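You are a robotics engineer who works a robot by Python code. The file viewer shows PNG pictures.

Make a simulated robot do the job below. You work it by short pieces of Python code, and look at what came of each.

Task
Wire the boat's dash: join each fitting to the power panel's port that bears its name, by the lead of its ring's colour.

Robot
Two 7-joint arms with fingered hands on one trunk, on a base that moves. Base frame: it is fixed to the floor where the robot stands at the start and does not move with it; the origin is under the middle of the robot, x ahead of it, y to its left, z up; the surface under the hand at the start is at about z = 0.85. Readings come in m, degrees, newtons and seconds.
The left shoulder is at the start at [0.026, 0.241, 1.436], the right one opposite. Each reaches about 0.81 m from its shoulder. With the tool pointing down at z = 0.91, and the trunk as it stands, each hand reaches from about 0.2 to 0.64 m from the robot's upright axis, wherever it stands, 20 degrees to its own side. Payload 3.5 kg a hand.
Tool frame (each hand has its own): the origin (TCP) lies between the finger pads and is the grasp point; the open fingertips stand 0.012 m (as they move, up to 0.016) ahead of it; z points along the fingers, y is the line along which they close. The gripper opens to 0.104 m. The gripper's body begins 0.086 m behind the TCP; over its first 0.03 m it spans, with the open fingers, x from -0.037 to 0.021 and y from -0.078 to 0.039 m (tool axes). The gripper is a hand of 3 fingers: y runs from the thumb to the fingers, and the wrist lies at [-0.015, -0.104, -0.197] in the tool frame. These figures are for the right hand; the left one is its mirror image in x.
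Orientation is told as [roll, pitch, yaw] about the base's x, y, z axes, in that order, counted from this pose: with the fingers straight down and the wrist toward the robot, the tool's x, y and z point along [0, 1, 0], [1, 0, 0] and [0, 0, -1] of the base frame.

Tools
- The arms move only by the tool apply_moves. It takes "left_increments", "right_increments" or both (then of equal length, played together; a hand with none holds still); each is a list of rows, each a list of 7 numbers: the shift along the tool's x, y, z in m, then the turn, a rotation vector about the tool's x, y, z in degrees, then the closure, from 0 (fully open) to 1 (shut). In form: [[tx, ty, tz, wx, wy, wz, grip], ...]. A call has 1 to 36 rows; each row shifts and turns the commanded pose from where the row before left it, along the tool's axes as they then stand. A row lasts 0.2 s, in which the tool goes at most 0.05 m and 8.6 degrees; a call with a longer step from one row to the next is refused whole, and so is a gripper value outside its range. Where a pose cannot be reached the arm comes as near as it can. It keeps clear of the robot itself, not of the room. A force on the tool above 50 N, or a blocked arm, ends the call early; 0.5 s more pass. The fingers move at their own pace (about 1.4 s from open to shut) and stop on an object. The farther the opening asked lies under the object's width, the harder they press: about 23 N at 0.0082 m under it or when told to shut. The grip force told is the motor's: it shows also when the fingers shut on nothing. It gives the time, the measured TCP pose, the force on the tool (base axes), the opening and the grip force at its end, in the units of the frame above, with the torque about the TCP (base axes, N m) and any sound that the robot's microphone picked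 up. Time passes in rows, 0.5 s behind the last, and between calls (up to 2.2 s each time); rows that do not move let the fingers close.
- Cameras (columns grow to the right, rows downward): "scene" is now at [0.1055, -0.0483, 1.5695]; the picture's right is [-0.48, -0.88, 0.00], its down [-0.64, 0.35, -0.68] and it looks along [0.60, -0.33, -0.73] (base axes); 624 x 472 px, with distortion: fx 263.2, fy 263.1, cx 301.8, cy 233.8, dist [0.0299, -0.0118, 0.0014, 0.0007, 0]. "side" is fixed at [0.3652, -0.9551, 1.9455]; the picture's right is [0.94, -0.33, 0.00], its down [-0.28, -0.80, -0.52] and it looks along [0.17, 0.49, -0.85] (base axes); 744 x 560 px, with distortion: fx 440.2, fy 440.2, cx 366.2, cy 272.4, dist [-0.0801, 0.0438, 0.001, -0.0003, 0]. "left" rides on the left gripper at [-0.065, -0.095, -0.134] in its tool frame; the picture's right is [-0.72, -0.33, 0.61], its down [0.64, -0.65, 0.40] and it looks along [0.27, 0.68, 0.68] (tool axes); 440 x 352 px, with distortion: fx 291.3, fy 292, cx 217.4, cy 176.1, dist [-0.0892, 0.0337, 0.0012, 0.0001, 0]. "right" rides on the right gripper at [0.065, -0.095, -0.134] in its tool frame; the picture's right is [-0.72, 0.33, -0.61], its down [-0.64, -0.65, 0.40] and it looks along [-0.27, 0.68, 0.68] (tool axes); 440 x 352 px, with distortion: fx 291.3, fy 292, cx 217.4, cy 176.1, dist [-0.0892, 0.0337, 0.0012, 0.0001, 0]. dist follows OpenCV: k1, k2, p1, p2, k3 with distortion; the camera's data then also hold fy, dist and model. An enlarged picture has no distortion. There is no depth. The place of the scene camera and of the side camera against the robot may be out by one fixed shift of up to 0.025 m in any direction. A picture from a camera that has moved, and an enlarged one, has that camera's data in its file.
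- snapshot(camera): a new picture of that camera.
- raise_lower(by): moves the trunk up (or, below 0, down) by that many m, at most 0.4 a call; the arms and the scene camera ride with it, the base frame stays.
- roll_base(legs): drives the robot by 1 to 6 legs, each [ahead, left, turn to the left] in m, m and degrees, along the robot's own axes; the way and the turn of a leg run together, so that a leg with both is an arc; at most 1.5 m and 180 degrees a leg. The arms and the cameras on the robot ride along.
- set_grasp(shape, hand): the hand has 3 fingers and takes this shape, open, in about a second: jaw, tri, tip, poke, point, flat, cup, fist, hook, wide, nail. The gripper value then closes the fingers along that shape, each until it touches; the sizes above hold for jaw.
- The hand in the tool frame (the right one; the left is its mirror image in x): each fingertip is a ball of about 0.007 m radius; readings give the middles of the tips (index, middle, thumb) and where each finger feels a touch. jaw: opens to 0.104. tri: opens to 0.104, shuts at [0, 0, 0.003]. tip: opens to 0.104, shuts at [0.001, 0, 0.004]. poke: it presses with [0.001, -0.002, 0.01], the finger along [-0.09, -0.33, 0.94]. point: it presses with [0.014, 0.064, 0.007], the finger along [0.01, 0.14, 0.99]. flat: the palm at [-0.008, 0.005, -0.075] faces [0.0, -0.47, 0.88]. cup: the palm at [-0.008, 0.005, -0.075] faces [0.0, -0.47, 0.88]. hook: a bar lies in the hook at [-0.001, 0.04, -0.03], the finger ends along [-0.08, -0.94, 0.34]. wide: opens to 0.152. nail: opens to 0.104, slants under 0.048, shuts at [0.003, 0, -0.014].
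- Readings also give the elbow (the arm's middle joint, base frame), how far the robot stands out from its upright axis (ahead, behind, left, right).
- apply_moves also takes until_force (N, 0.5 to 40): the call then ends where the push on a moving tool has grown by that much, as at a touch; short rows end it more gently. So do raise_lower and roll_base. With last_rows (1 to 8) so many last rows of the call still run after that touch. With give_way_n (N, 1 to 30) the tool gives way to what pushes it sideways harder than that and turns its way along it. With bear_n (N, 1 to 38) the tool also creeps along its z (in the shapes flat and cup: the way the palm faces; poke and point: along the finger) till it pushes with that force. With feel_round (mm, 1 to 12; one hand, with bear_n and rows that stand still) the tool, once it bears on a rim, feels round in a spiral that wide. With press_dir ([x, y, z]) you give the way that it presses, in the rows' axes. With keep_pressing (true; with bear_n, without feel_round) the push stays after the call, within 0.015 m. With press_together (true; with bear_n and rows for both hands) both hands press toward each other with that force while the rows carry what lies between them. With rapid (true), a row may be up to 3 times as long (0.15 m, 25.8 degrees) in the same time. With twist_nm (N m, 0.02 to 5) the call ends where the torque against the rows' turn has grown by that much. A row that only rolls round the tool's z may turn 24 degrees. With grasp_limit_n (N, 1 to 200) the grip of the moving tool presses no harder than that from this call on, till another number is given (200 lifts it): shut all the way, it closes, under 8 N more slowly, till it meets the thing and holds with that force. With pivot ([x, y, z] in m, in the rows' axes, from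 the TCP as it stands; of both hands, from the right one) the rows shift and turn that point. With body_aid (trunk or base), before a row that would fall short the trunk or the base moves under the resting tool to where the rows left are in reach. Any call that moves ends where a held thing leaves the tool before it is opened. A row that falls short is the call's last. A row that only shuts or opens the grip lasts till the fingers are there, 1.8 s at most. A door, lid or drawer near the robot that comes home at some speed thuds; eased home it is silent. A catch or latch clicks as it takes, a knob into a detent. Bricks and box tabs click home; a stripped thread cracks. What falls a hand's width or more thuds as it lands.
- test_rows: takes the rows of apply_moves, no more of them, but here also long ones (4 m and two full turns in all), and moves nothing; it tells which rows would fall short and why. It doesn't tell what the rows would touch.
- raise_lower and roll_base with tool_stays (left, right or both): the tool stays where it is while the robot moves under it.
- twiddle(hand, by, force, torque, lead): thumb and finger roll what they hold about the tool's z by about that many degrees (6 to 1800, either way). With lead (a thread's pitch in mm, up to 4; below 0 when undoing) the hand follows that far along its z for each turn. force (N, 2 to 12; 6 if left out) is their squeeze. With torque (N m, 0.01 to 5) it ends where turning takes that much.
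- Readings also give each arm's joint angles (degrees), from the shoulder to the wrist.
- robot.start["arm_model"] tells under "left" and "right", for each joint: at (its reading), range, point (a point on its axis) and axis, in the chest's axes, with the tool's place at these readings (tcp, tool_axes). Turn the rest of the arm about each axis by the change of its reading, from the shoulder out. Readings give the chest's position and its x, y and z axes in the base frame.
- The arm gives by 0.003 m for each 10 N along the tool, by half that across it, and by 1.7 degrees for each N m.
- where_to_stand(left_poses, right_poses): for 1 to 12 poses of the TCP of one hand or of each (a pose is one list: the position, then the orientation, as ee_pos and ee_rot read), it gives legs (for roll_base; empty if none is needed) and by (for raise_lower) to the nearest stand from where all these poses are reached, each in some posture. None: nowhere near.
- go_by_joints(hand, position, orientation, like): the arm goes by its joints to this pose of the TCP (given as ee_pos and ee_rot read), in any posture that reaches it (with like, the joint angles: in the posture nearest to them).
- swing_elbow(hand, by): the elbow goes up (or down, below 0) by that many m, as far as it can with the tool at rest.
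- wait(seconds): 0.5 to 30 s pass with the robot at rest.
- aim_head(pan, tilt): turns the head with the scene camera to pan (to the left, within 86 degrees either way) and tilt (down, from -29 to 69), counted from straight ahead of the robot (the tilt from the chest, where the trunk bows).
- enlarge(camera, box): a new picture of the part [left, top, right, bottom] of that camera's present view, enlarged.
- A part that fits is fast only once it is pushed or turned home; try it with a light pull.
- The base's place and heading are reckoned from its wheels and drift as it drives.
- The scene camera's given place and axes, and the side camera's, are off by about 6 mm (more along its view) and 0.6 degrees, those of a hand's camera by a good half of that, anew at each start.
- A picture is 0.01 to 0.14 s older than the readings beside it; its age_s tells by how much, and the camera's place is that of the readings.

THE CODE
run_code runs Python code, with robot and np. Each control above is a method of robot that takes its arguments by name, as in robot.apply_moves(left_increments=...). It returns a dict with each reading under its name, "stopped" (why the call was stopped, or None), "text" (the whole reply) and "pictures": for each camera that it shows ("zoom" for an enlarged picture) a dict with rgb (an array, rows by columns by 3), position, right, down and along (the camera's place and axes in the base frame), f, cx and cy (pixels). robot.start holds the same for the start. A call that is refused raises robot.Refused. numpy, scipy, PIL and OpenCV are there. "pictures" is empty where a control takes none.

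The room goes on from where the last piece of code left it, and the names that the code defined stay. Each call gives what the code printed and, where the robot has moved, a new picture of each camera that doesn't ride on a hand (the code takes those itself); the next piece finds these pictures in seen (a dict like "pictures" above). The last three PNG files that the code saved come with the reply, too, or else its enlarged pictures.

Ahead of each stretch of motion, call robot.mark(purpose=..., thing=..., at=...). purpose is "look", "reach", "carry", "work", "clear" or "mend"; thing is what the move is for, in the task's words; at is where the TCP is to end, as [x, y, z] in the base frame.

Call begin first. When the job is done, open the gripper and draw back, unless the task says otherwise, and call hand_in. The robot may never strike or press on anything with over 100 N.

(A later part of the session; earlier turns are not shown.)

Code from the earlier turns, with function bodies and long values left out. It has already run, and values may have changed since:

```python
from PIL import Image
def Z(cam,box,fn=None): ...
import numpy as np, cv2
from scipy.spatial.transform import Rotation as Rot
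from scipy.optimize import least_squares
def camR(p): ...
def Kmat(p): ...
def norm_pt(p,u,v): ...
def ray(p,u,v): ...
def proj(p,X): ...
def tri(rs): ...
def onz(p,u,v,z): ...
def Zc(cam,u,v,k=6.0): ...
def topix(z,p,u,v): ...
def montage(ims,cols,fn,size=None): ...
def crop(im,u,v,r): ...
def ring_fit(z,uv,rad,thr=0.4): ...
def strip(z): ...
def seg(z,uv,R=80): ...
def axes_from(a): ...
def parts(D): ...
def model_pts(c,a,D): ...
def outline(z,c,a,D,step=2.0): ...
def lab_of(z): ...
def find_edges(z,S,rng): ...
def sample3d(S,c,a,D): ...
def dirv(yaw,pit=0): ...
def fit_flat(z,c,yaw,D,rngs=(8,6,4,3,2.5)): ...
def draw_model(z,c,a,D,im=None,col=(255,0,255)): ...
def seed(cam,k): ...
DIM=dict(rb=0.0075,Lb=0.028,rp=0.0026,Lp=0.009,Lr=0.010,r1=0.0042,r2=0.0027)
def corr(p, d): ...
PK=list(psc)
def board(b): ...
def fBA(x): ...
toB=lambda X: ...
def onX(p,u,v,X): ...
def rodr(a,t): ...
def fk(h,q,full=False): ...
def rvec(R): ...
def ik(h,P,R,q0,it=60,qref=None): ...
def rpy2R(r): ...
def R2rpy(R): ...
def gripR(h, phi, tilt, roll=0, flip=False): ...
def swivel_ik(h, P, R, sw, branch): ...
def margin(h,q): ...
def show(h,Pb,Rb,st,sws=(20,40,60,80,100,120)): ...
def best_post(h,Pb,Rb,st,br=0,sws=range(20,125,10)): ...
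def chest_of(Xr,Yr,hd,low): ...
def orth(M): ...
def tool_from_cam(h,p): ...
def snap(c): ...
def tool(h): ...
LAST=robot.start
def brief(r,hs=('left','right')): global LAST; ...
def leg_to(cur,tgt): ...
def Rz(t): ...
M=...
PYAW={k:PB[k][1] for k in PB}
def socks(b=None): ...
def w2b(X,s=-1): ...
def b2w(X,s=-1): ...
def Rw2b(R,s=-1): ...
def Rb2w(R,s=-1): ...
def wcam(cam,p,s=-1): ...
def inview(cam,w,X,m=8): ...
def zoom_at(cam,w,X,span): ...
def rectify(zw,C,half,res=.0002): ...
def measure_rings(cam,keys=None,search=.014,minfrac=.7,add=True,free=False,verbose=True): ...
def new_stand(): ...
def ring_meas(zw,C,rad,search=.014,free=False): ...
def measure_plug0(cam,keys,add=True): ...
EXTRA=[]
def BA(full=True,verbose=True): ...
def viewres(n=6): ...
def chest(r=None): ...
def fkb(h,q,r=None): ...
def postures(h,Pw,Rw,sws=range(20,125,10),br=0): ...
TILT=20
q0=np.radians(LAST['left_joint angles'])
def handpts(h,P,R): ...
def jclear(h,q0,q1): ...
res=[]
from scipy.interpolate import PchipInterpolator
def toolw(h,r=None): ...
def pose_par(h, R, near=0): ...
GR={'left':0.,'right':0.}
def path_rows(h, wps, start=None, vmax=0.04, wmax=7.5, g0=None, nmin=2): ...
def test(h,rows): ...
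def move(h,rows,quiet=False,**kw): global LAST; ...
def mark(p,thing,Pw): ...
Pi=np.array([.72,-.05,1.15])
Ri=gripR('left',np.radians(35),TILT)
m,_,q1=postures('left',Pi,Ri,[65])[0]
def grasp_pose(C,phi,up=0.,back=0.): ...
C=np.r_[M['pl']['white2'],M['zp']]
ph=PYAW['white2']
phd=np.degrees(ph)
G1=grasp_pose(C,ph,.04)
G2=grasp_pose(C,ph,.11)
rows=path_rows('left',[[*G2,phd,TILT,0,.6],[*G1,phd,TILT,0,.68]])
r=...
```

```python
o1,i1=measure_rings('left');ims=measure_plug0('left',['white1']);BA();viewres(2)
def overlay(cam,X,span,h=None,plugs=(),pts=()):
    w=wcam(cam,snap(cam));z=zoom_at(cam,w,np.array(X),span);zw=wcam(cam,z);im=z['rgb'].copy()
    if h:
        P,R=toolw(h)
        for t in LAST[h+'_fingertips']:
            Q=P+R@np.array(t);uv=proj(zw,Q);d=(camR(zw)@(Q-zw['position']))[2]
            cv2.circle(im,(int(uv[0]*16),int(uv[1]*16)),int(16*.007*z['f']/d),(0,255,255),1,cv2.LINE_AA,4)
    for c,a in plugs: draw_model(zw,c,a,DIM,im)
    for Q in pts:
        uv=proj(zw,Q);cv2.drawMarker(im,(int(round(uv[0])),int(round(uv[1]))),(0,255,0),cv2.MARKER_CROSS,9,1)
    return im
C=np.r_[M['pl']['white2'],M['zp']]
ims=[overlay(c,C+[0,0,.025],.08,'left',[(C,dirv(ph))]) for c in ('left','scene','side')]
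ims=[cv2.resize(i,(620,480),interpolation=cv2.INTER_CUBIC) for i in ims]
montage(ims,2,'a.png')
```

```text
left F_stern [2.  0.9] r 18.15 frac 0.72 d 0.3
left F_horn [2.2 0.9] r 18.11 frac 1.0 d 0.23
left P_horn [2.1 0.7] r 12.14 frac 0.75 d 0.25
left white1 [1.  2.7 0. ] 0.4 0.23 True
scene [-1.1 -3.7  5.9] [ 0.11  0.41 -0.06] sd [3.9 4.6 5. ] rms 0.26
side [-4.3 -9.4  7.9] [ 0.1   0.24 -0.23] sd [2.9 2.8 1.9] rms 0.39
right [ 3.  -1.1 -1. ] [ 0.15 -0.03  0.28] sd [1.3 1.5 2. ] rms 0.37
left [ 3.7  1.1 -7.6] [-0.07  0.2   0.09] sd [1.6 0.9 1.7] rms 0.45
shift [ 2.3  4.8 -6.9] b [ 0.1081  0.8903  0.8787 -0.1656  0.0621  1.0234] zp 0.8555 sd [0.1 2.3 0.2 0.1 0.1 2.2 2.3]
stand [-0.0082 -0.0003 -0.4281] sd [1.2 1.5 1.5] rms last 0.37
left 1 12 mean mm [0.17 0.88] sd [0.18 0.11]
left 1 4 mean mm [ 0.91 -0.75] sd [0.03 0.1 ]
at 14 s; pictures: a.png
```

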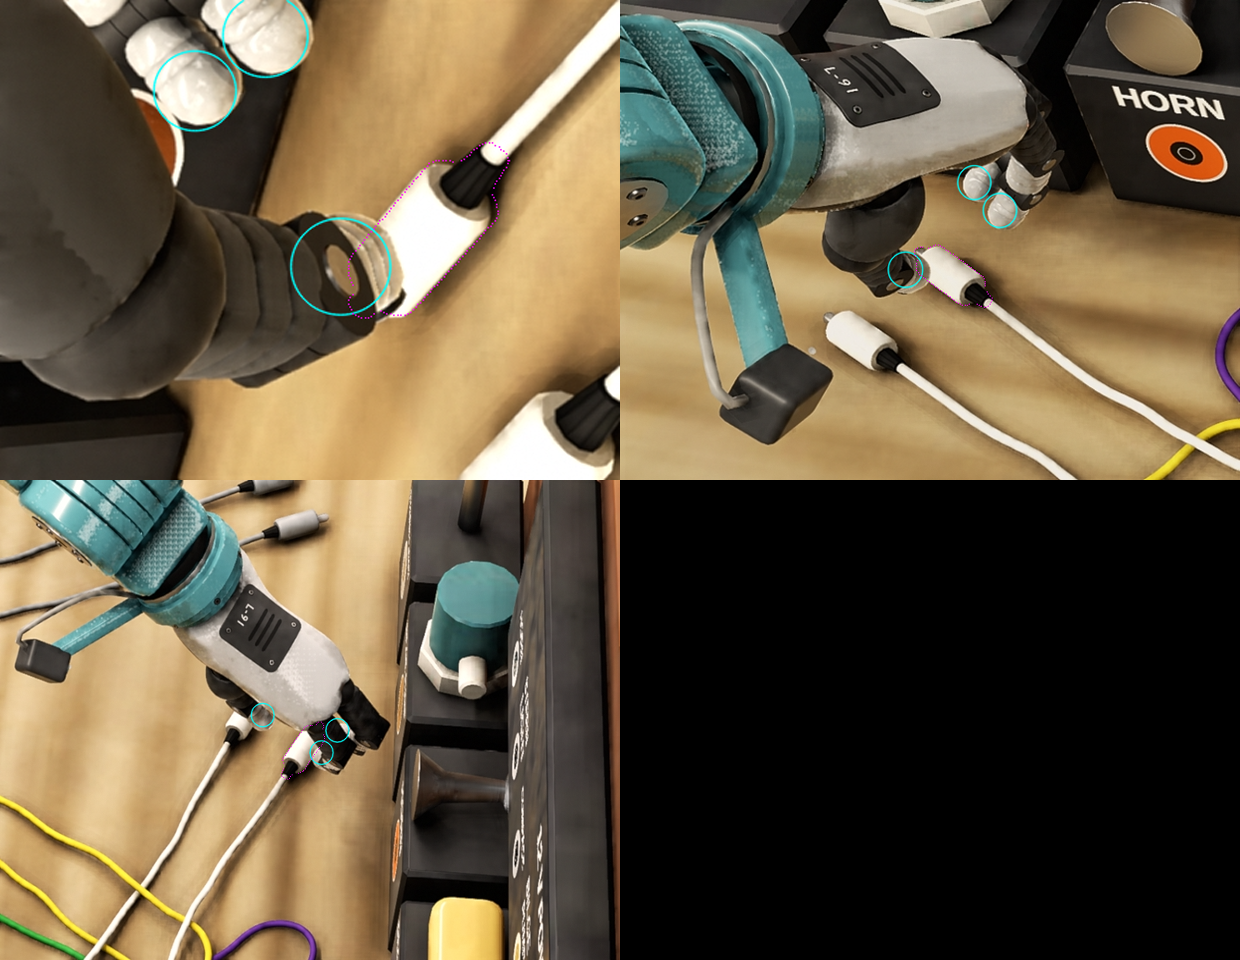

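```python
def line_rows(h,Pt,Rt=None,n=3,g=None,start=None):
    P,R=start or toolw(h);Rt=R if Rt is None else Rt;rv=rvec(R.T@Rt);rows=[];Pc,Rc=P,R
    for i in range(1,n+1):
        P2=P+(Pt-P)*i/n;R2=R@Rot.from_rotvec(rv*i/n).as_matrix()
        rows.append([float(v) for v in [*(Rc.T@(P2-Pc)),*np.degrees(rvec(Rc.T@R2)),GR[h] if g is None else g]]);Pc,Rc=P2,R2
    return rows
G=grasp_pose(C,ph);Rg=gripR('left',ph,TILT)
rows=line_rows('left',G+[0,0,.006],Rg,4)
rows+=line_rows('left',G-[0,0,.008],Rg,7,start=(G+[0,0,.006],Rg))
r=move('left',rows,until_force=3.);print(r['text'])
P,R=toolw('left');print(P-G,[ (P+R@np.array(t))[2]-.007 for t in r['left_fingertips']])
ims=[cv2.resize(overlay(c,C,.07,'left',[(C,dirv(ph))]),(620,480),interpolation=cv2.INTER_CUBIC) for c in ('left','scene')];montage(ims,2,'a.png')
```

```text
t 17.1 stopped stopped in row 8 (left hand): the force on the tool changed by as much as was asked; the commanded pose now lies on the row's line, as far along as the tool got
left [0.7504, -0.1902, 0.8655] [20.1, 0.0, -51.0] F [-0.5, 1.0, 2.0] open 0.0341 gf 0.1 q [32.8, 61.3, -52.8, 94.9, 34.0, -38.6, 11.8]
  * left_touch : [[-0.0103, 0.0243, 0.0122], None, None]
  * left joints allow a turn about the tool's z of : [170.0, -200.0]
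  * stopped in row 8 (left hand) : the force on the tool changed by as much as was asked; the commanded pose now lies on the row's line, as far along as the tool got
time: 17.1
left_ee_pos: [0.7504, -0.1902, 0.8655]
left_ee_rot: [20.1, 0.0, -51.0]
left_wrist_force: [-0.5, 1.0, 2.0]
left_torque: [-0.01, -0.04, 0.03]
left_opening: 0.0341
left_grip_force: 0.1
left_shape: jaw
left_fingertips: [[-0.0065, 0.0227, 0.0041], [0.0108, 0.0239, 0.0039], [-0.0001, -0.0241, 0.0031]]
left_touch: [[-0.0103, 0.0243, 0.0122], -, -]
left_joint angles: [32.8, 61.3, -52.8, 94.9, 34.0, -38.6, 11.8]
left_elbow: [0.463, 0.0508, 1.1499]
right_ee_pos: [0.2862, -0.8948, 1.1107]
right_ee_rot: [0.0, 0.0, -24.5]
right_wrist_force: [-0.7, -0.3, -0.6]
right_torque: [0.01, 0.01, 0.0]
right_opening: 0.1038
right_grip_force: 0.0
right_shape: jaw
right_fingertips: [[0.0062, 0.058, 0.0028], [-0.0112, 0.0588, 0.0036], [-0.0002, -0.0593, 0.002]]
right_joint angles: [0.3, 145.2, -35.5, 127.7, 65.5, 1.8, 66.5]
right_elbow: [0.0344, -0.7656, 1.5219]
left joints allow a turn about the tool's z of: [170.0, -200.0]
trunk travel left (down, up): [-0.38, 0.374]
robot x, y, heading: [0.133, -0.3375, -24.5]
stands out: [0.559, 0.24, 0.566, 0.512]
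chest position: [0.1553, -0.3515, 1.2859]
chest axes: [[0.9075, -0.4138, -0.0721], [0.4149, 0.9099, 0.0001], [0.0656, -0.03, 0.9974]]
head pan, tilt: [9.9, 52.0]
stopped in row 8 (left hand): the force on the tool changed by as much as was asked; the commanded pose now lies on the row's line, as far along as the tool got
[-0.0004  0.0013  0.004 ] [np.float64(0.8527267301058244), np.float64(0.8588625931092458), np.float64(0.8558964975191781)]
at 17 s; pictures: scene, side, a.png
```

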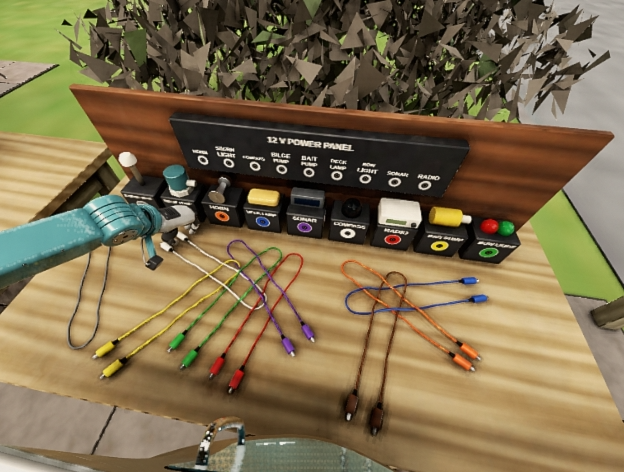

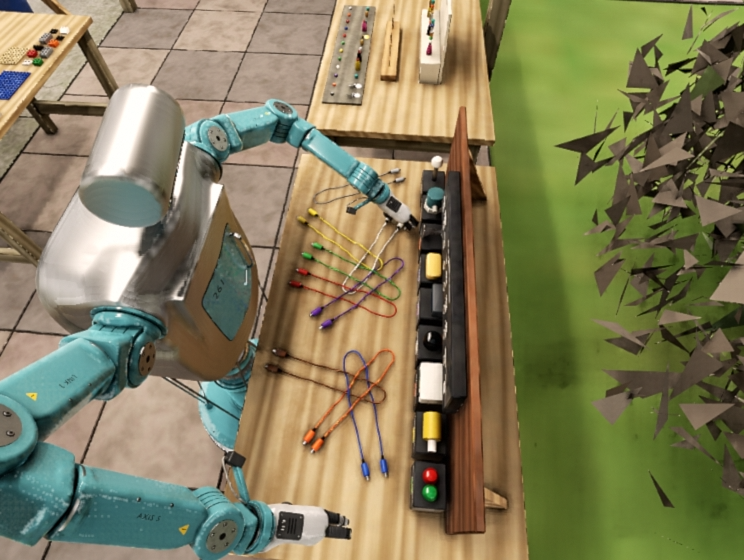

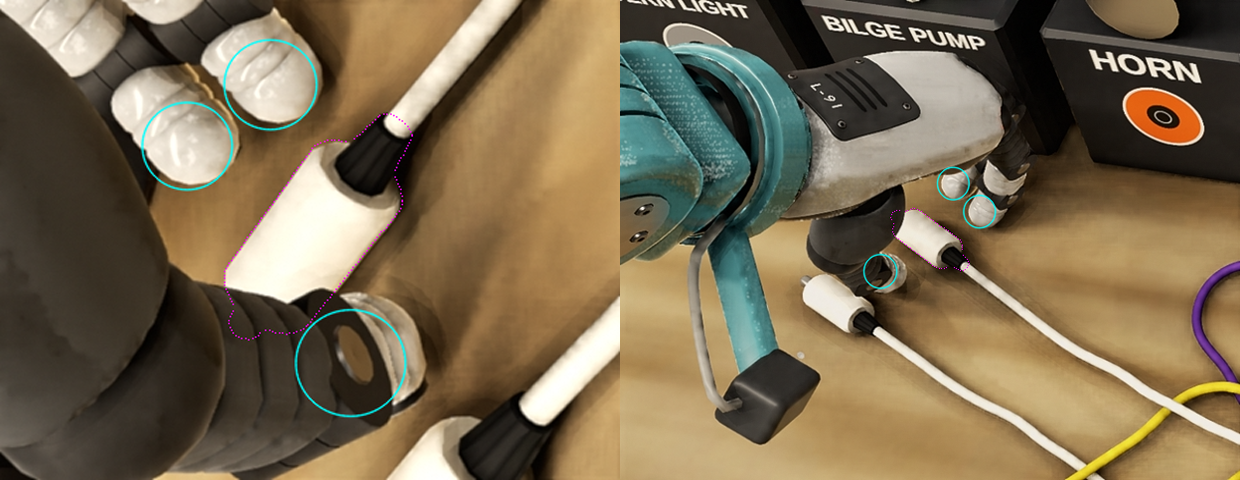

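```python
EXTRA[:]=[lambda x,o:np.array([(x[33]-.8577)/.0004])]
o1,i1=measure_rings('left',verbose=False);BA()
C=np.r_[M['pl']['white2'],M['zp']]
P,R=toolw('left');G=C-.0060*dirv(ph)+[0,0,.0082];print(G-P)
rows=line_rows('left',G,Rg,1)+[[0,0,0,0,0,0,1.]]
r=move('left',rows);print(r['left_fingertips'])
ims=[cv2.resize(overlay(c,C,.06,'left',[(C,dirv(ph))]),(620,480),interpolation=cv2.INTER_CUBIC) for c in ('left','scene')];montage(ims,2,'a.png')
```

```text
scene [-1.6 -3.5  5.5] [ 0.1   0.37 -0.1 ] sd [3.8 4.6 5. ] rms 0.26
side [ -3.9 -10.9   7.9] [ 0.11  0.2  -0.28] sd [2.8 2.3 1.6] rms 0.39
right [ 3.7 -2.2 -1.9] [ 0.19 -0.05  0.24] sd [1.2 1.1 1. ] rms 0.36
left [ 2.5  0.6 -8.5] [-0.11  0.19  0.04] sd [0.6 0.8 0.9] rms 0.48
shift [ 2.7  4.1 -5.7] b [ 0.108   0.8924  0.8787 -0.1655  0.062   1.0253] zp 0.8577 sd [0.1 0.5 0.1 0.1 0.1 0.5 0.4]
stand [-0.0091 -0.0006 -0.427 ] sd [1.  1.3 1.3] rms last 0.38
[-0.0001 -0.0011  0.    ]
t 19.1 stopped None
left [0.7507, -0.1917, 0.8658] [20.1, 0.1, -50.4] F [-0.1, 0.5, 3.0] open 0.0094 gf 7.3 q [32.4, 61.1, -52.5, 95.3, 33.0, -39.2, 12.9]
  * left_touch : [[-0.0069, 0.0041, 0.0071], [0.0103, 0.0029, 0.0073], [-0.001, -0.0098, 0.0055]]
  * left joints allow a turn about the tool's z of : [170.0, -200.0]
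[[-0.0063, 0.0088, 0.0035], [0.0105, 0.0084, 0.003], [-0.0002, -0.0163, 0.003]]
at 19 s; pictures: scene, side, a.png
```

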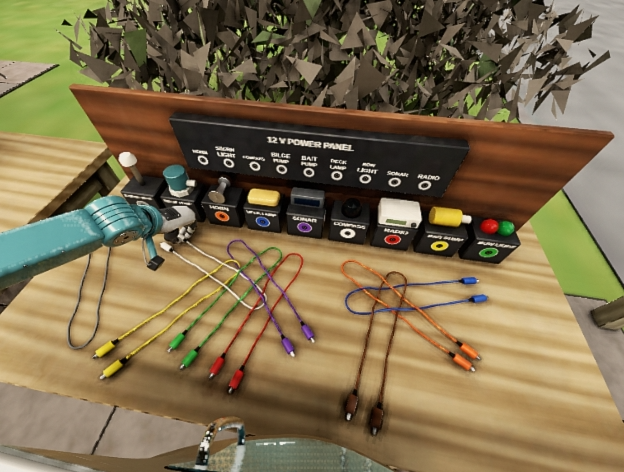

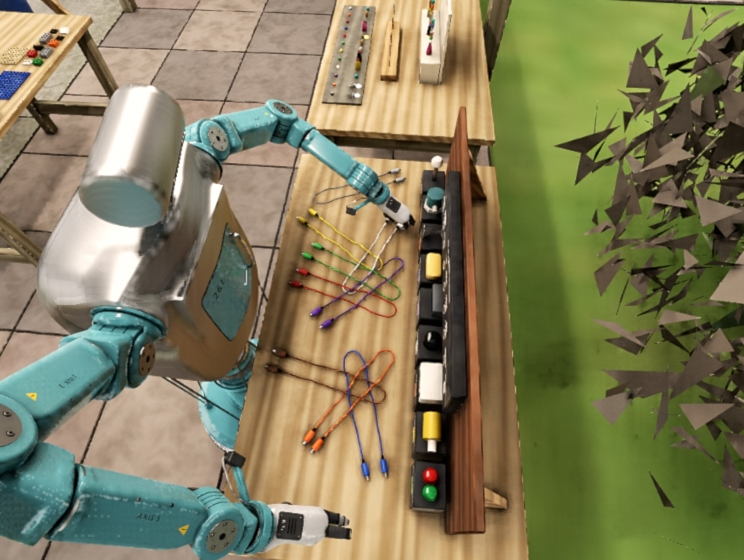

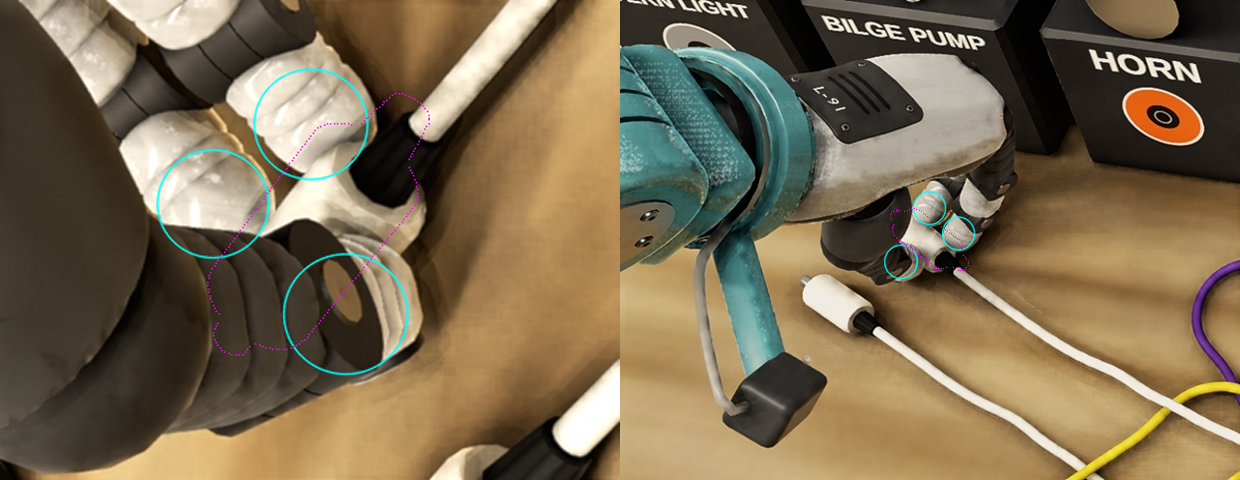

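```python
S=socks()
mark('carry','white lead',S['F_compass']-[.04,0,-.008])
P,R=toolw('left')
rows=path_rows('left',[[*(P+[-.003,-.003,.02]),phd,TILT,0,1],[*(P+[-.02,-.05,.05]),45,TILT,0,1]],vmax=.02)
if test('left',rows):
    r=move('left',rows);print(r['left_fingertips'])
    P,R=toolw('left');a=dirv(pose_par('left',R)[0]);Cg=P+.006*a-[0,0,.0082]-R[:,1]*.0035
    ims=[cv2.resize(overlay(c,Cg,.06,'left',[(Cg,a)]),(620,480),interpolation=cv2.INTER_CUBIC) for c in ('left','scene','side')];montage(ims,2,'a.png')
```

```text
7 rows: every row is in reach
t 21.2 stopped stopped in row 7 (left hand): the held thing left the tool; the commanded pose is now the measured one
left [0.7173, -0.2228, 0.9148] [20.2, 0.1, -66.2] F [0.6, 0.5, 0.3] open 0.0 gf 6.3 q [36.8, 67.8, -54.9, 106.3, 47.0, -38.5, -2.9]
  * left joints allow a turn about the tool's z of : [190.0, -250.0]
  * stopped in row 7 (left hand) : the held thing left the tool; the commanded pose is now the measured one
[[-0.0058, 0.0039, 0.0038], [0.0103, 0.0047, 0.0041], [-0.0001, -0.0074, 0.0022]]
at 21 s; pictures: scene, side, a.png
```

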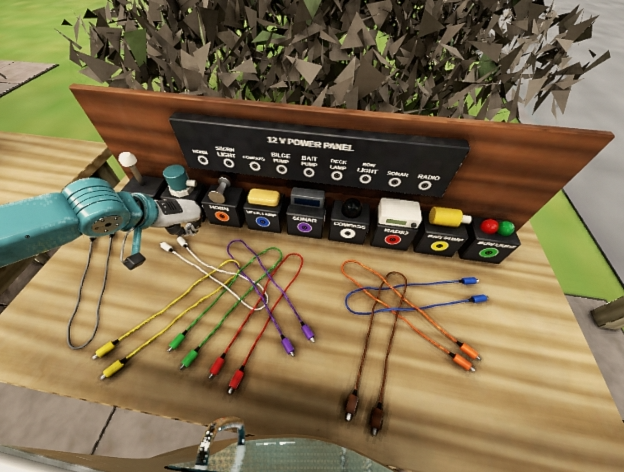

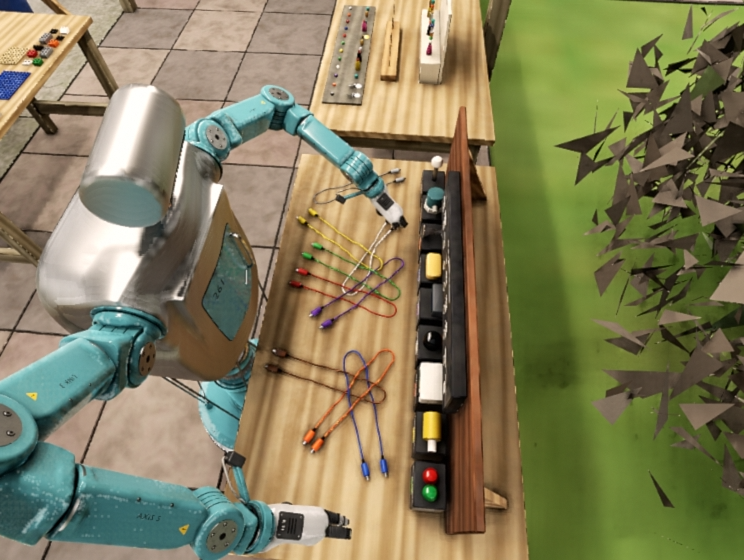

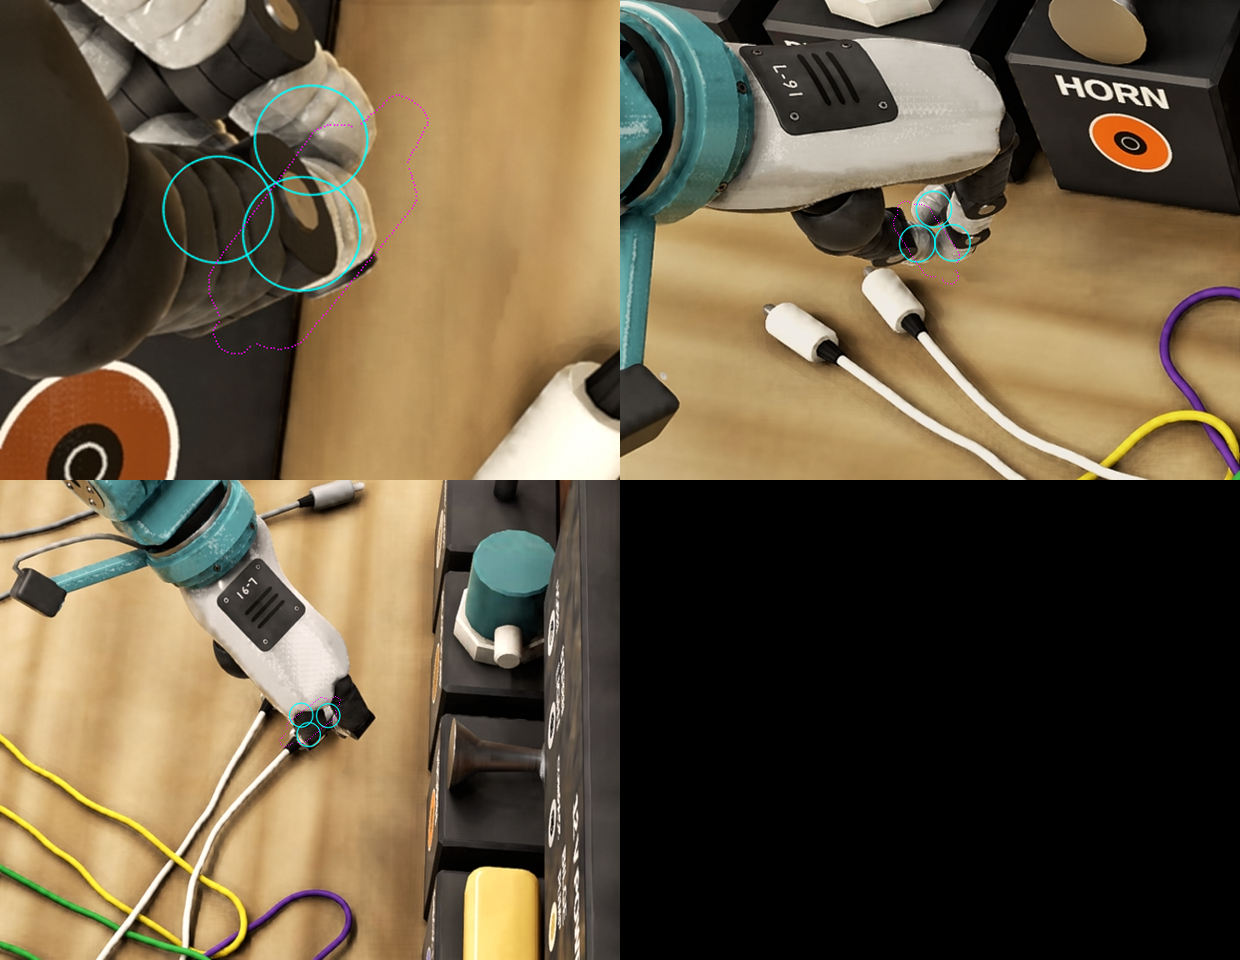

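```python
mark('mend','white lead',C)
r=robot.set_grasp(shape='tip',hand='left');GR['left']=0.;brief(r,('left',));print(r['left_fingertips'])
P,R=toolw('left')
ims=[cv2.resize(overlay(c,P,.17,'left'),(620,480),interpolation=cv2.INTER_CUBIC) for c in ('left','scene','side')];montage(ims,2,'a.png')
```

```text
t 22.1 stopped None
left [0.7172, -0.2228, 0.9148] [20.2, 0.1, -66.2] F [-0.8, -0.2, -0.1] open 0.0942 gf 0.1 q [36.8, 67.7, -54.9, 106.3, 47.0, -38.5, -2.9]
[[-0.0013, 0.0541, 0.0039], [0.0082, -0.0063, -0.0443], [0.0006, -0.0562, 0.0025]]
at 23 s; pictures: scene, side, a.png
```

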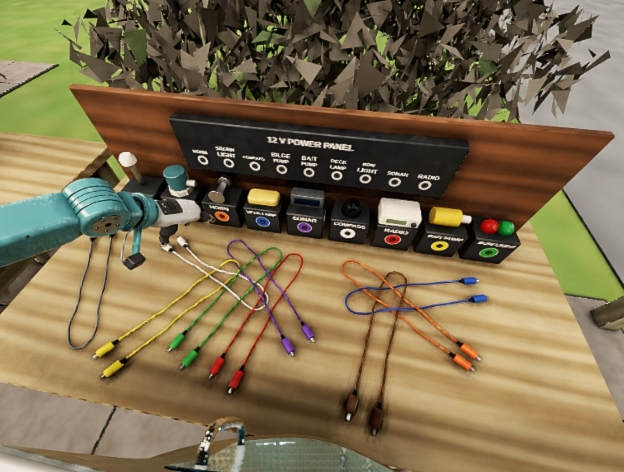

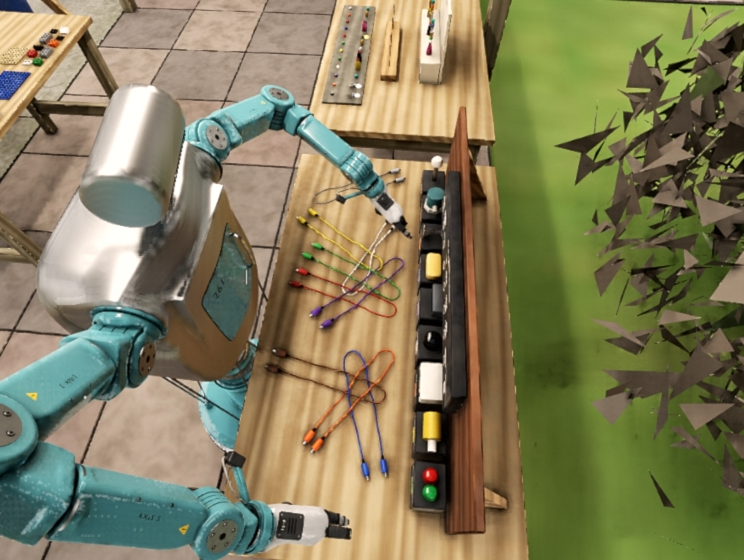

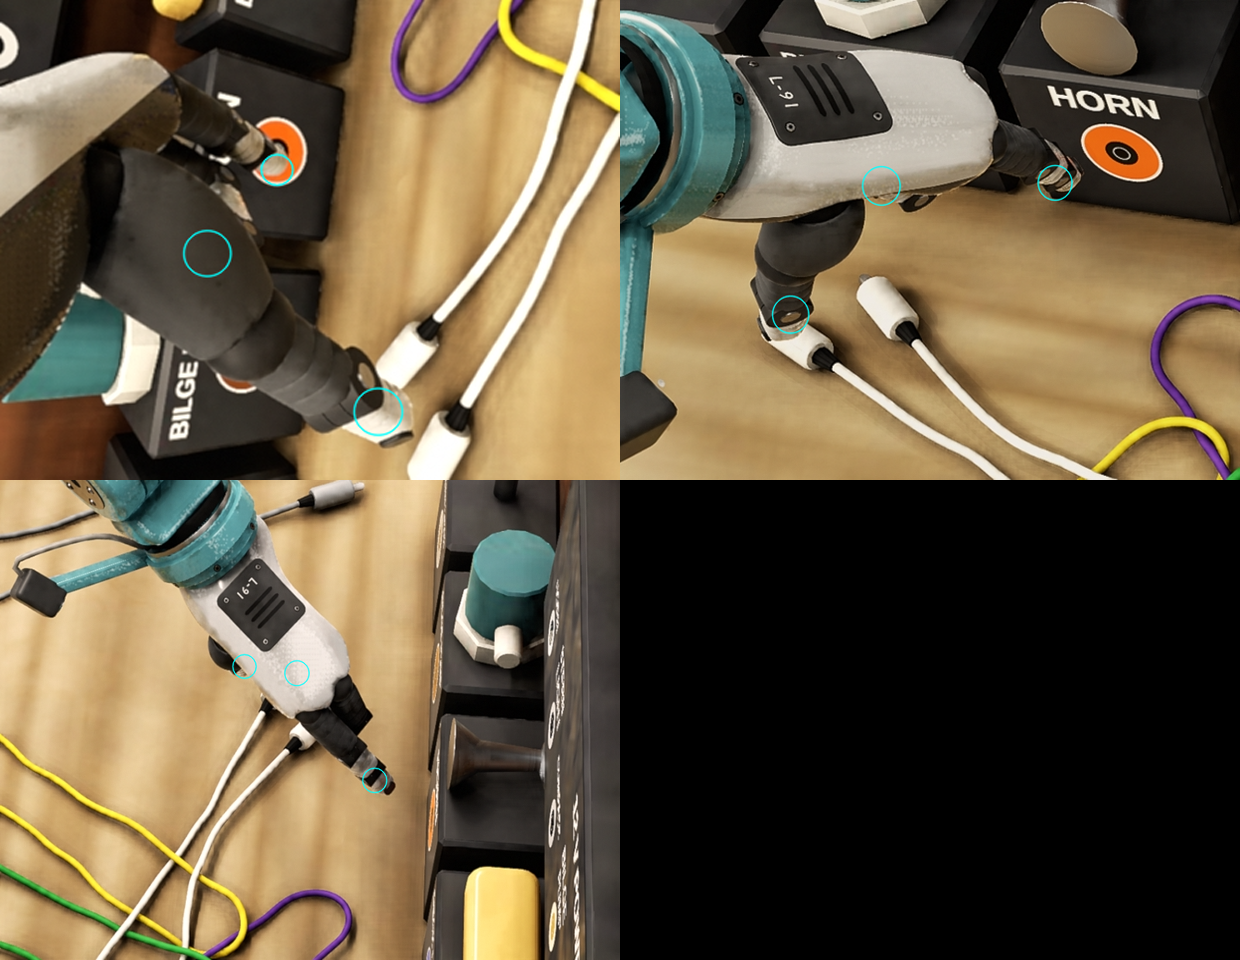

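```python
DIM=dict(rb=0.0075,Lb=0.028,rp=0.0026,Lp=0.009,Lr=0.009,r1=0.0042,r2=0.0027)
def coarse(zw,C,phi,dpos=.012,dphi=30,pit=0):
    L=lab_of(zw);sc_=zw['f']/np.linalg.norm(C-zw['position']);Lb=cv2.GaussianBlur(L,(0,0),max(1,.0004*sc_))
    gx=np.stack([cv2.Sobel(Lb[...,c],cv2.CV_32F,1,0) for c in range(3)],-1)/8;gy=np.stack([cv2.Sobel(Lb[...,c],cv2.CV_32F,0,1) for c in range(3)],-1)/8
    H,W=L.shape[:2];n=int(dpos*sc_);st=max(1,int(.0005*sc_));g=np.arange(-n,n+1,st);DU,DV=[a.ravel() for a in np.meshgrid(g,g)];best=(-1,)
    cap=np.percentile(np.sqrt((gx**2+gy**2).sum(2)),95)
    for y in phi+np.radians(np.arange(-dphi,dphi+1,4)):
        S=outline(zw,C,dirv(y,pit),DIM,max(2,.0015*sc_))
        U=np.clip((S[None,:,4]+DU[:,None]).round().astype(int),0,W-1);V=np.clip((S[None,:,5]+DV[:,None]).round().astype(int),0,H-1)
        G=np.linalg.norm(gx[V,U]*S[None,:,6,None]+gy[V,U]*S[None,:,7,None],axis=2);s=np.minimum(G,cap).mean(1)/cap;k=s.argmax()
        if s[k]>best[0]:best=(s[k],DU[k],DV[k],y)
    uv=proj(zw,C)+best[1:3];return onz(zw,*uv,C[2]),best[3],best[0]
def fit_multi(zws,c,yaw,pit=0,free=(0,1,3),rngs=(.002,.0013,.0009,.0007),masks=None,prior=None):
    x=np.r_[c,yaw,pit];free=list(free)
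    for rng in rngs:
        data=[]
        for n,z in enumerate(zws):
            sc_=z['f']/np.linalg.norm(x[:3]-z['position'])
            S=outline(z,x[:3],dirv(x[3],x[4]),DIM,max(2,.0007*sc_));E,ok,g=find_edges(z,S,max(2.5,rng*sc_))
            if masks is not None and masks[n] is not None:
                ok&=masks[n][np.clip(S[:,5].astype(int),0,masks[n].shape[0]-1),np.clip(S[:,4].astype(int),0,masks[n].shape[1]-1)]>0
            data.append((z,S[ok],E[ok],sc_))
        def f(y):
            xx=x.copy();xx[free]=y
            r=[((proj(z,sample3d(S,xx[:3],dirv(xx[3],xx[4]),DIM))-E)*S[:,6:8]).sum(1)/sc_*1000 for z,S,E,sc_ in data if len(S)>1]
            if prior is not None: r.append(prior(xx))
            return np.concatenate(r)
        r=least_squares(f,x[free],loss='cauchy',f_scale=.2,x_scale=np.array([.001,.001,.001,.05,.05])[free]);x[free]=r.x
    return x[:3],x[3],x[4],np.median(abs(r.fun))
PLUG={}
def tile(zw,c,a,span=.032,size=300):
    im=draw_model(zw,c,a,DIM);uv=proj(zw,c);sc_=zw['f']/np.linalg.norm(c-zw['position'])
    return cv2.resize(crop(im,round(uv[0])+.5,round(uv[1])+.5,int(span*sc_)),(size,size),interpolation=cv2.INTER_CUBIC)
def findplug(k,cams=('scene',),C=None,phi=None,uv=None,dpos=.012,dphi=30):
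    ws={c:wcam(c,snap(c)) for c in cams}
    if uv is not None: C=onz(ws[cams[0]],*uv,M['zp'])
    if C is None: C=PLUG[k][0]
    phi=PLUG[k][1] if phi is None else np.radians(phi)
    ims=[];out=[]
    for n,cam in enumerate(cams):
        if inview(cam,ws[cam],C) is None: print(cam,'not in view');continue
        zw=wcam(cam,zoom_at(cam,ws[cam],C,.10))
        c,y,s=coarse(zw,C,phi,dpos if n==0 else .004,dphi if n==0 else 4)
        c,y,_,e=fit_multi([zw],c,y)
        print(k,cam,c,round(np.degrees(y),1),'score',round(float(s),2),'err',round(e,2));ims.append(tile(zw,c,dirv(y)));out.append((c,y))
        if n==0:C,phi=c,y
    PLUG[k]=out[0];return out,ims
for k in PK: PLUG[k]=(np.r_[M['pl'][k],M['zp']],PYAW[k])
o,ims=findplug('white2',('scene',),dpos=.02);o2,ims2=findplug('white1',('scene','left'),dpos=.006,dphi=10);montage(ims+ims2,4,'a.png')
```

```text
white2 scene [0.7557 0.1372 0.8577] 53.3 score 0.77 err 0.14
white1 scene [0.7335 0.1667 0.8577] 66.4 score 0.72 err 0.17
white1 left [0.7337 0.1663 0.8577] 66.9 score 0.73 err 0.07
at 26 s; pictures: a.png
```

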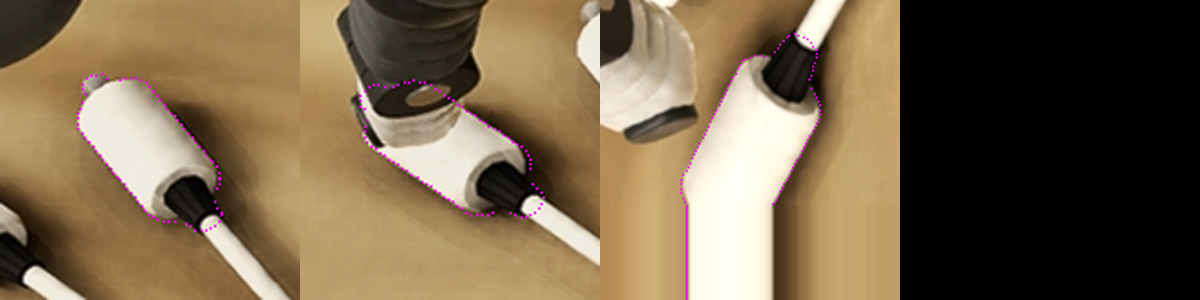

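```python
TILT=25
def gpose(h,C,phi,up=0.,dz=.0055,da=-.0025,dy=0.):
    a=dirv(phi);R=gripR(h,phi,TILT)
    return C+da*a+[0,0,dz]+R[:,1]*dy-R[:,2]*up/np.cos(np.radians(TILT))
C,ph=PLUG['white2'];phd=np.degrees(ph)
mark('mend','white lead',gpose('left',C,ph))
G1=gpose('left',C,ph,.016,dy=.001)
rows=path_rows('left',[[*gpose('left',C,ph,.04,dy=.001),phd,TILT,0,.66],[*G1,phd,TILT,0,.74]],vmax=.012)
if test('left',rows):
    r=move('left',rows);print(r['left_fingertips']);print(toolw('left')[0]-G1)
    ims=[cv2.resize(overlay(c,C+[0,0,.01],.07,'left',[(C,dirv(ph))]),(620,480),interpolation=cv2.INTER_CUBIC) for c in ('left','scene')];montage(ims,2,'a.png')
```

```text
7 rows: every row is in reach
t 28.2 stopped None
left [0.7271, -0.1934, 0.8794] [24.9, -0.1, -61.7] F [0.6, -0.2, 0.2] open 0.0305 gf 13.5 q [29.7, 66.5, -53.3, 102.8, 31.5, -34.7, 7.2]
  * left joints allow a turn about the tool's z of : [210.0, -240.0]
[[-0.002, 0.0166, 0.0035], [0.0097, -0.0044, -0.0483], [-0.0011, -0.0213, 0.0023]]
[-0.0004  0.0007  0.0005]
at 28 s; pictures: scene, side, a.png
```

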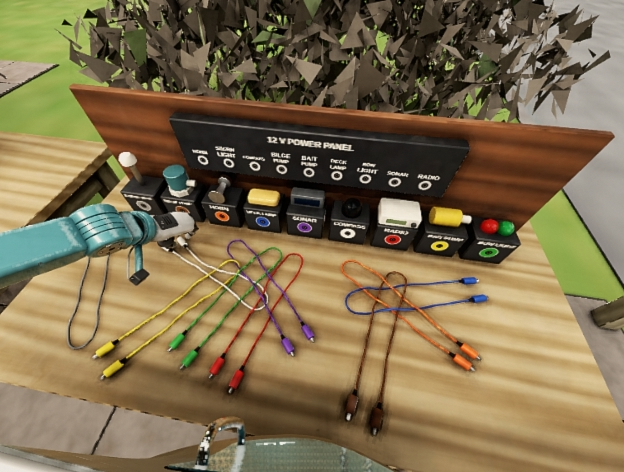

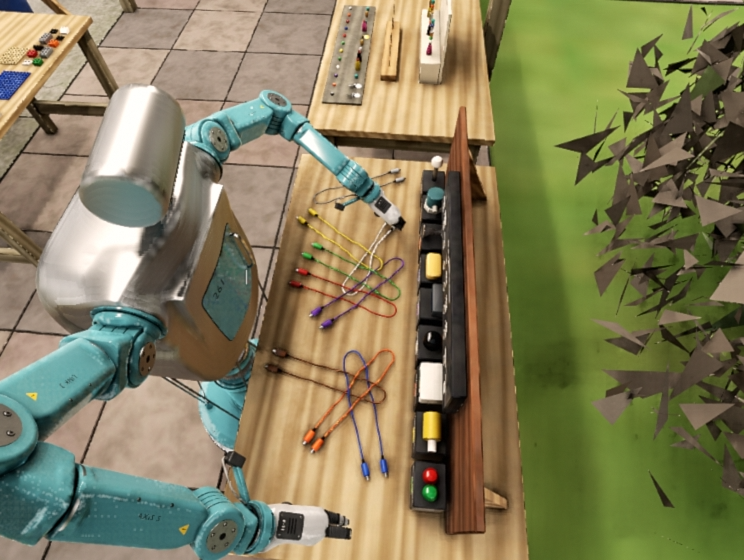

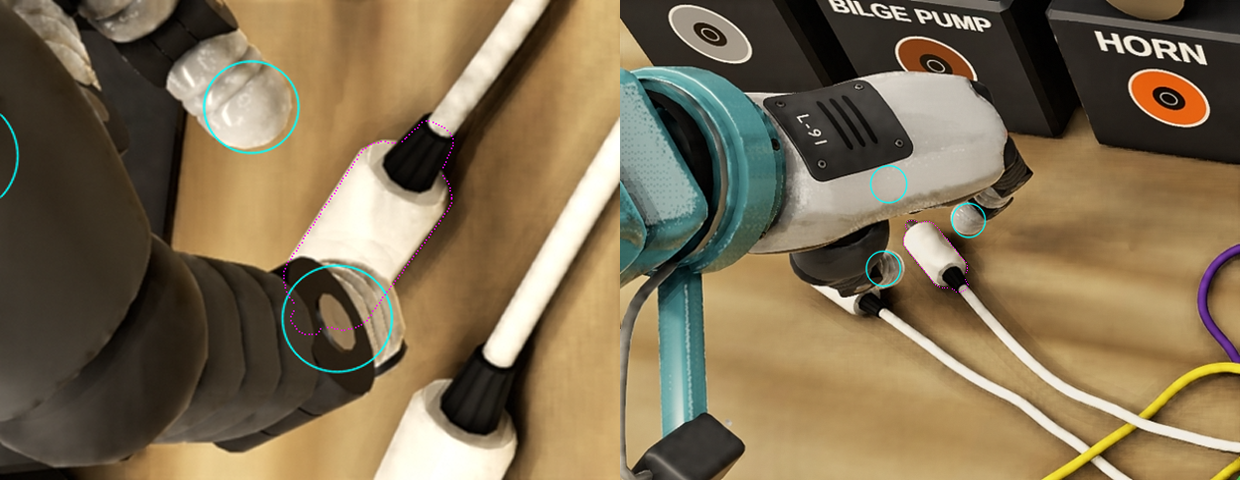

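```python
Rg=gripR('left',ph,TILT);G=gpose('left',C,ph,dy=.0025)
rows=line_rows('left',G+[0,0,.004],Rg,3)+line_rows('left',G-[0,0,.006],Rg,5,start=(G+[0,0,.004],Rg))
r=move('left',rows,until_force=3.);print(r['left_fingertips'])
P,R=toolw('left');print(P-G,[ (P+R@np.array(t))[2] for t in r['left_fingertips']])
if r['stopped'] and abs(P[2]-G[2])<.003:
    r=move('left',[[0,0,0,0,0,0,1.]]);print(r['left_fingertips'])
ims=[cv2.resize(overlay(c,C,.06,'left',[(C,dirv(ph))]),(620,480),interpolation=cv2.INTER_CUBIC) for c in ('left','scene')];montage(ims,2,'a.png')
```

```text
t 30.2 stopped stopped in row 8 (left hand): the force on the tool changed by as much as was asked; the commanded pose now lies on the row's line, as far along as the tool got
left [0.735, -0.192, 0.8631] [25.2, 0.2, -61.1] F [-0.1, 0.2, 0.1] open 0.0275 gf 0.1 q [29.6, 64.0, -53.7, 98.8, 30.5, -33.4, 6.3]
  * left_touch : [[-0.0027, 0.0211, 0.0128], None, None]
  * left joints allow a turn about the tool's z of : [190.0, -240.0]
  * stopped in row 8 (left hand) : the force on the tool changed by as much as was asked; the commanded pose now lies on the row's line, as far along as the tool got
[[0.0001, 0.0204, 0.0037], [0.0091, -0.0038, -0.0476], [-0.0001, -0.0223, 0.0029]]
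[ 0.0006 -0.0004 -0.0004] [np.float64(0.8594050435989687), np.float64(0.9097106103905991), np.float64(0.8601644758967008)]
t 31.6 stopped None
left [0.7371, -0.1914, 0.8615] [25.3, 0.2, -61.1] F [1.7, -0.6, 1.2] open 0.0108 gf 11.9 q [29.7, 64.1, -53.7, 98.8, 30.6, -33.3, 6.2]
  * left_mean force : [0.16, -0.02, 0.94]
  * left_touch : [[-0.0003, 0.007, 0.0046], None, [-0.0001, -0.008, 0.0027]]
  * right_mean force : [-0.05, 0.32, -0.08]
  * left joints allow a turn about the tool's z of : [190.0, -240.0]
[[-0.0009, 0.0104, 0.0041], [0.0089, -0.0041, -0.0495], [0.0003, -0.0132, 0.0022]]
at 32 s; pictures: scene, side, a.png
```

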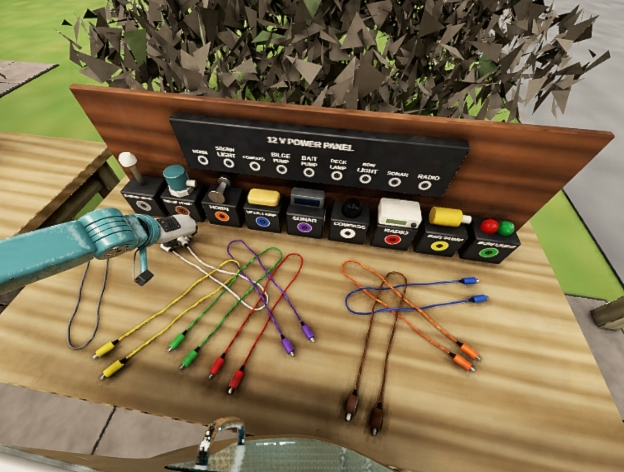

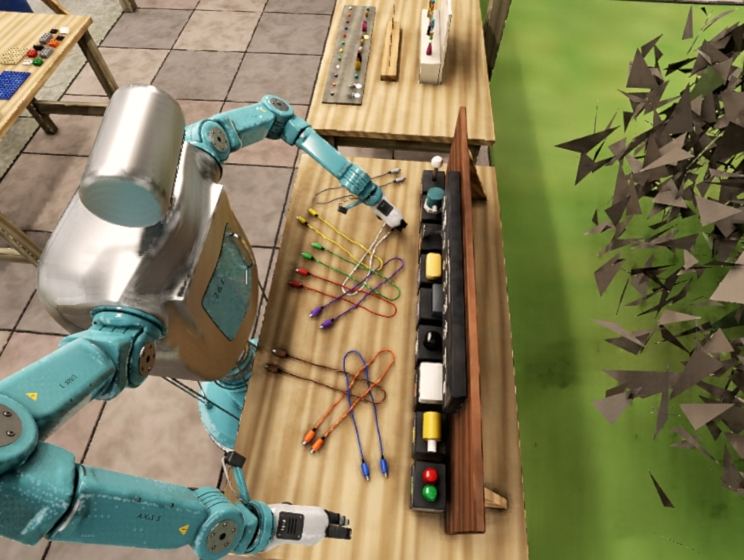

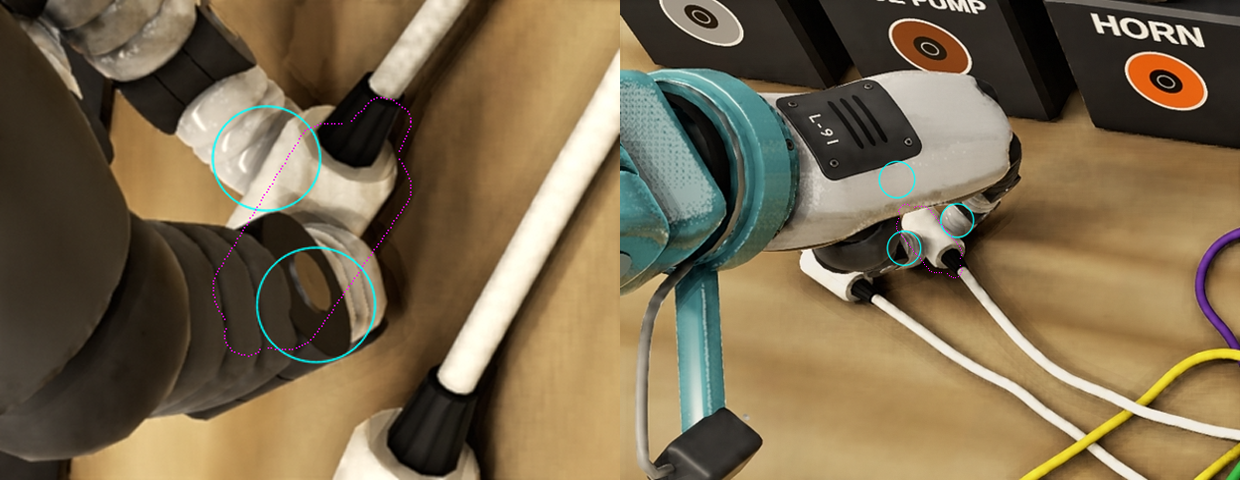

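```python
S=socks()
mark('carry','white lead',S['F_compass']-[.04,0,-.004])
P,R=toolw('left')
rows=path_rows('left',[[*(P+[-.003,-.004,.02]),phd,TILT,0,1],[*(P+[-.015,-.08,.05]),30,TILT,0,1]],vmax=.025)
def nominal(h,P=None,R=None):
    if P is None: P,R=toolw(h)
    s=1 if h=='left' else -1;t=np.radians(TILT)
    return P+R@np.array([s*.0005,-.0005,.004]),R@np.array([s*np.cos(t),0,np.sin(t)])
if test('left',rows):
    r=move('left',rows);print(r['left_fingertips'])
    Cg,a=nominal('left')
    ims=[cv2.resize(overlay(c,Cg,.06,'left',[(Cg,a)]),(620,480),interpolation=cv2.INTER_CUBIC) for c in ('left','scene','side')];montage(ims,2,'a.png')
```

```text
7 rows: every row is in reach
t 33.4 stopped None
left [0.687, -0.2596, 0.9131] [25.0, -0.1, -84.4] F [0.2, -1.2, -0.2] open 0.0118 gf 10.0 q [39.3, 68.0, -60.8, 109.5, 52.9, -32.3, -21.3]
  * left_touch : [[-0.0011, 0.0057, 0.0034], None, [-0.0002, -0.0078, 0.0037]]
  * left joints allow a turn about the tool's z of : [210.0, -210.0]
[[-0.0011, 0.0115, 0.0037], [0.0083, -0.0036, -0.0587], [0.0003, -0.0132, 0.0022]]
at 34 s; pictures: scene, side, a.png
```

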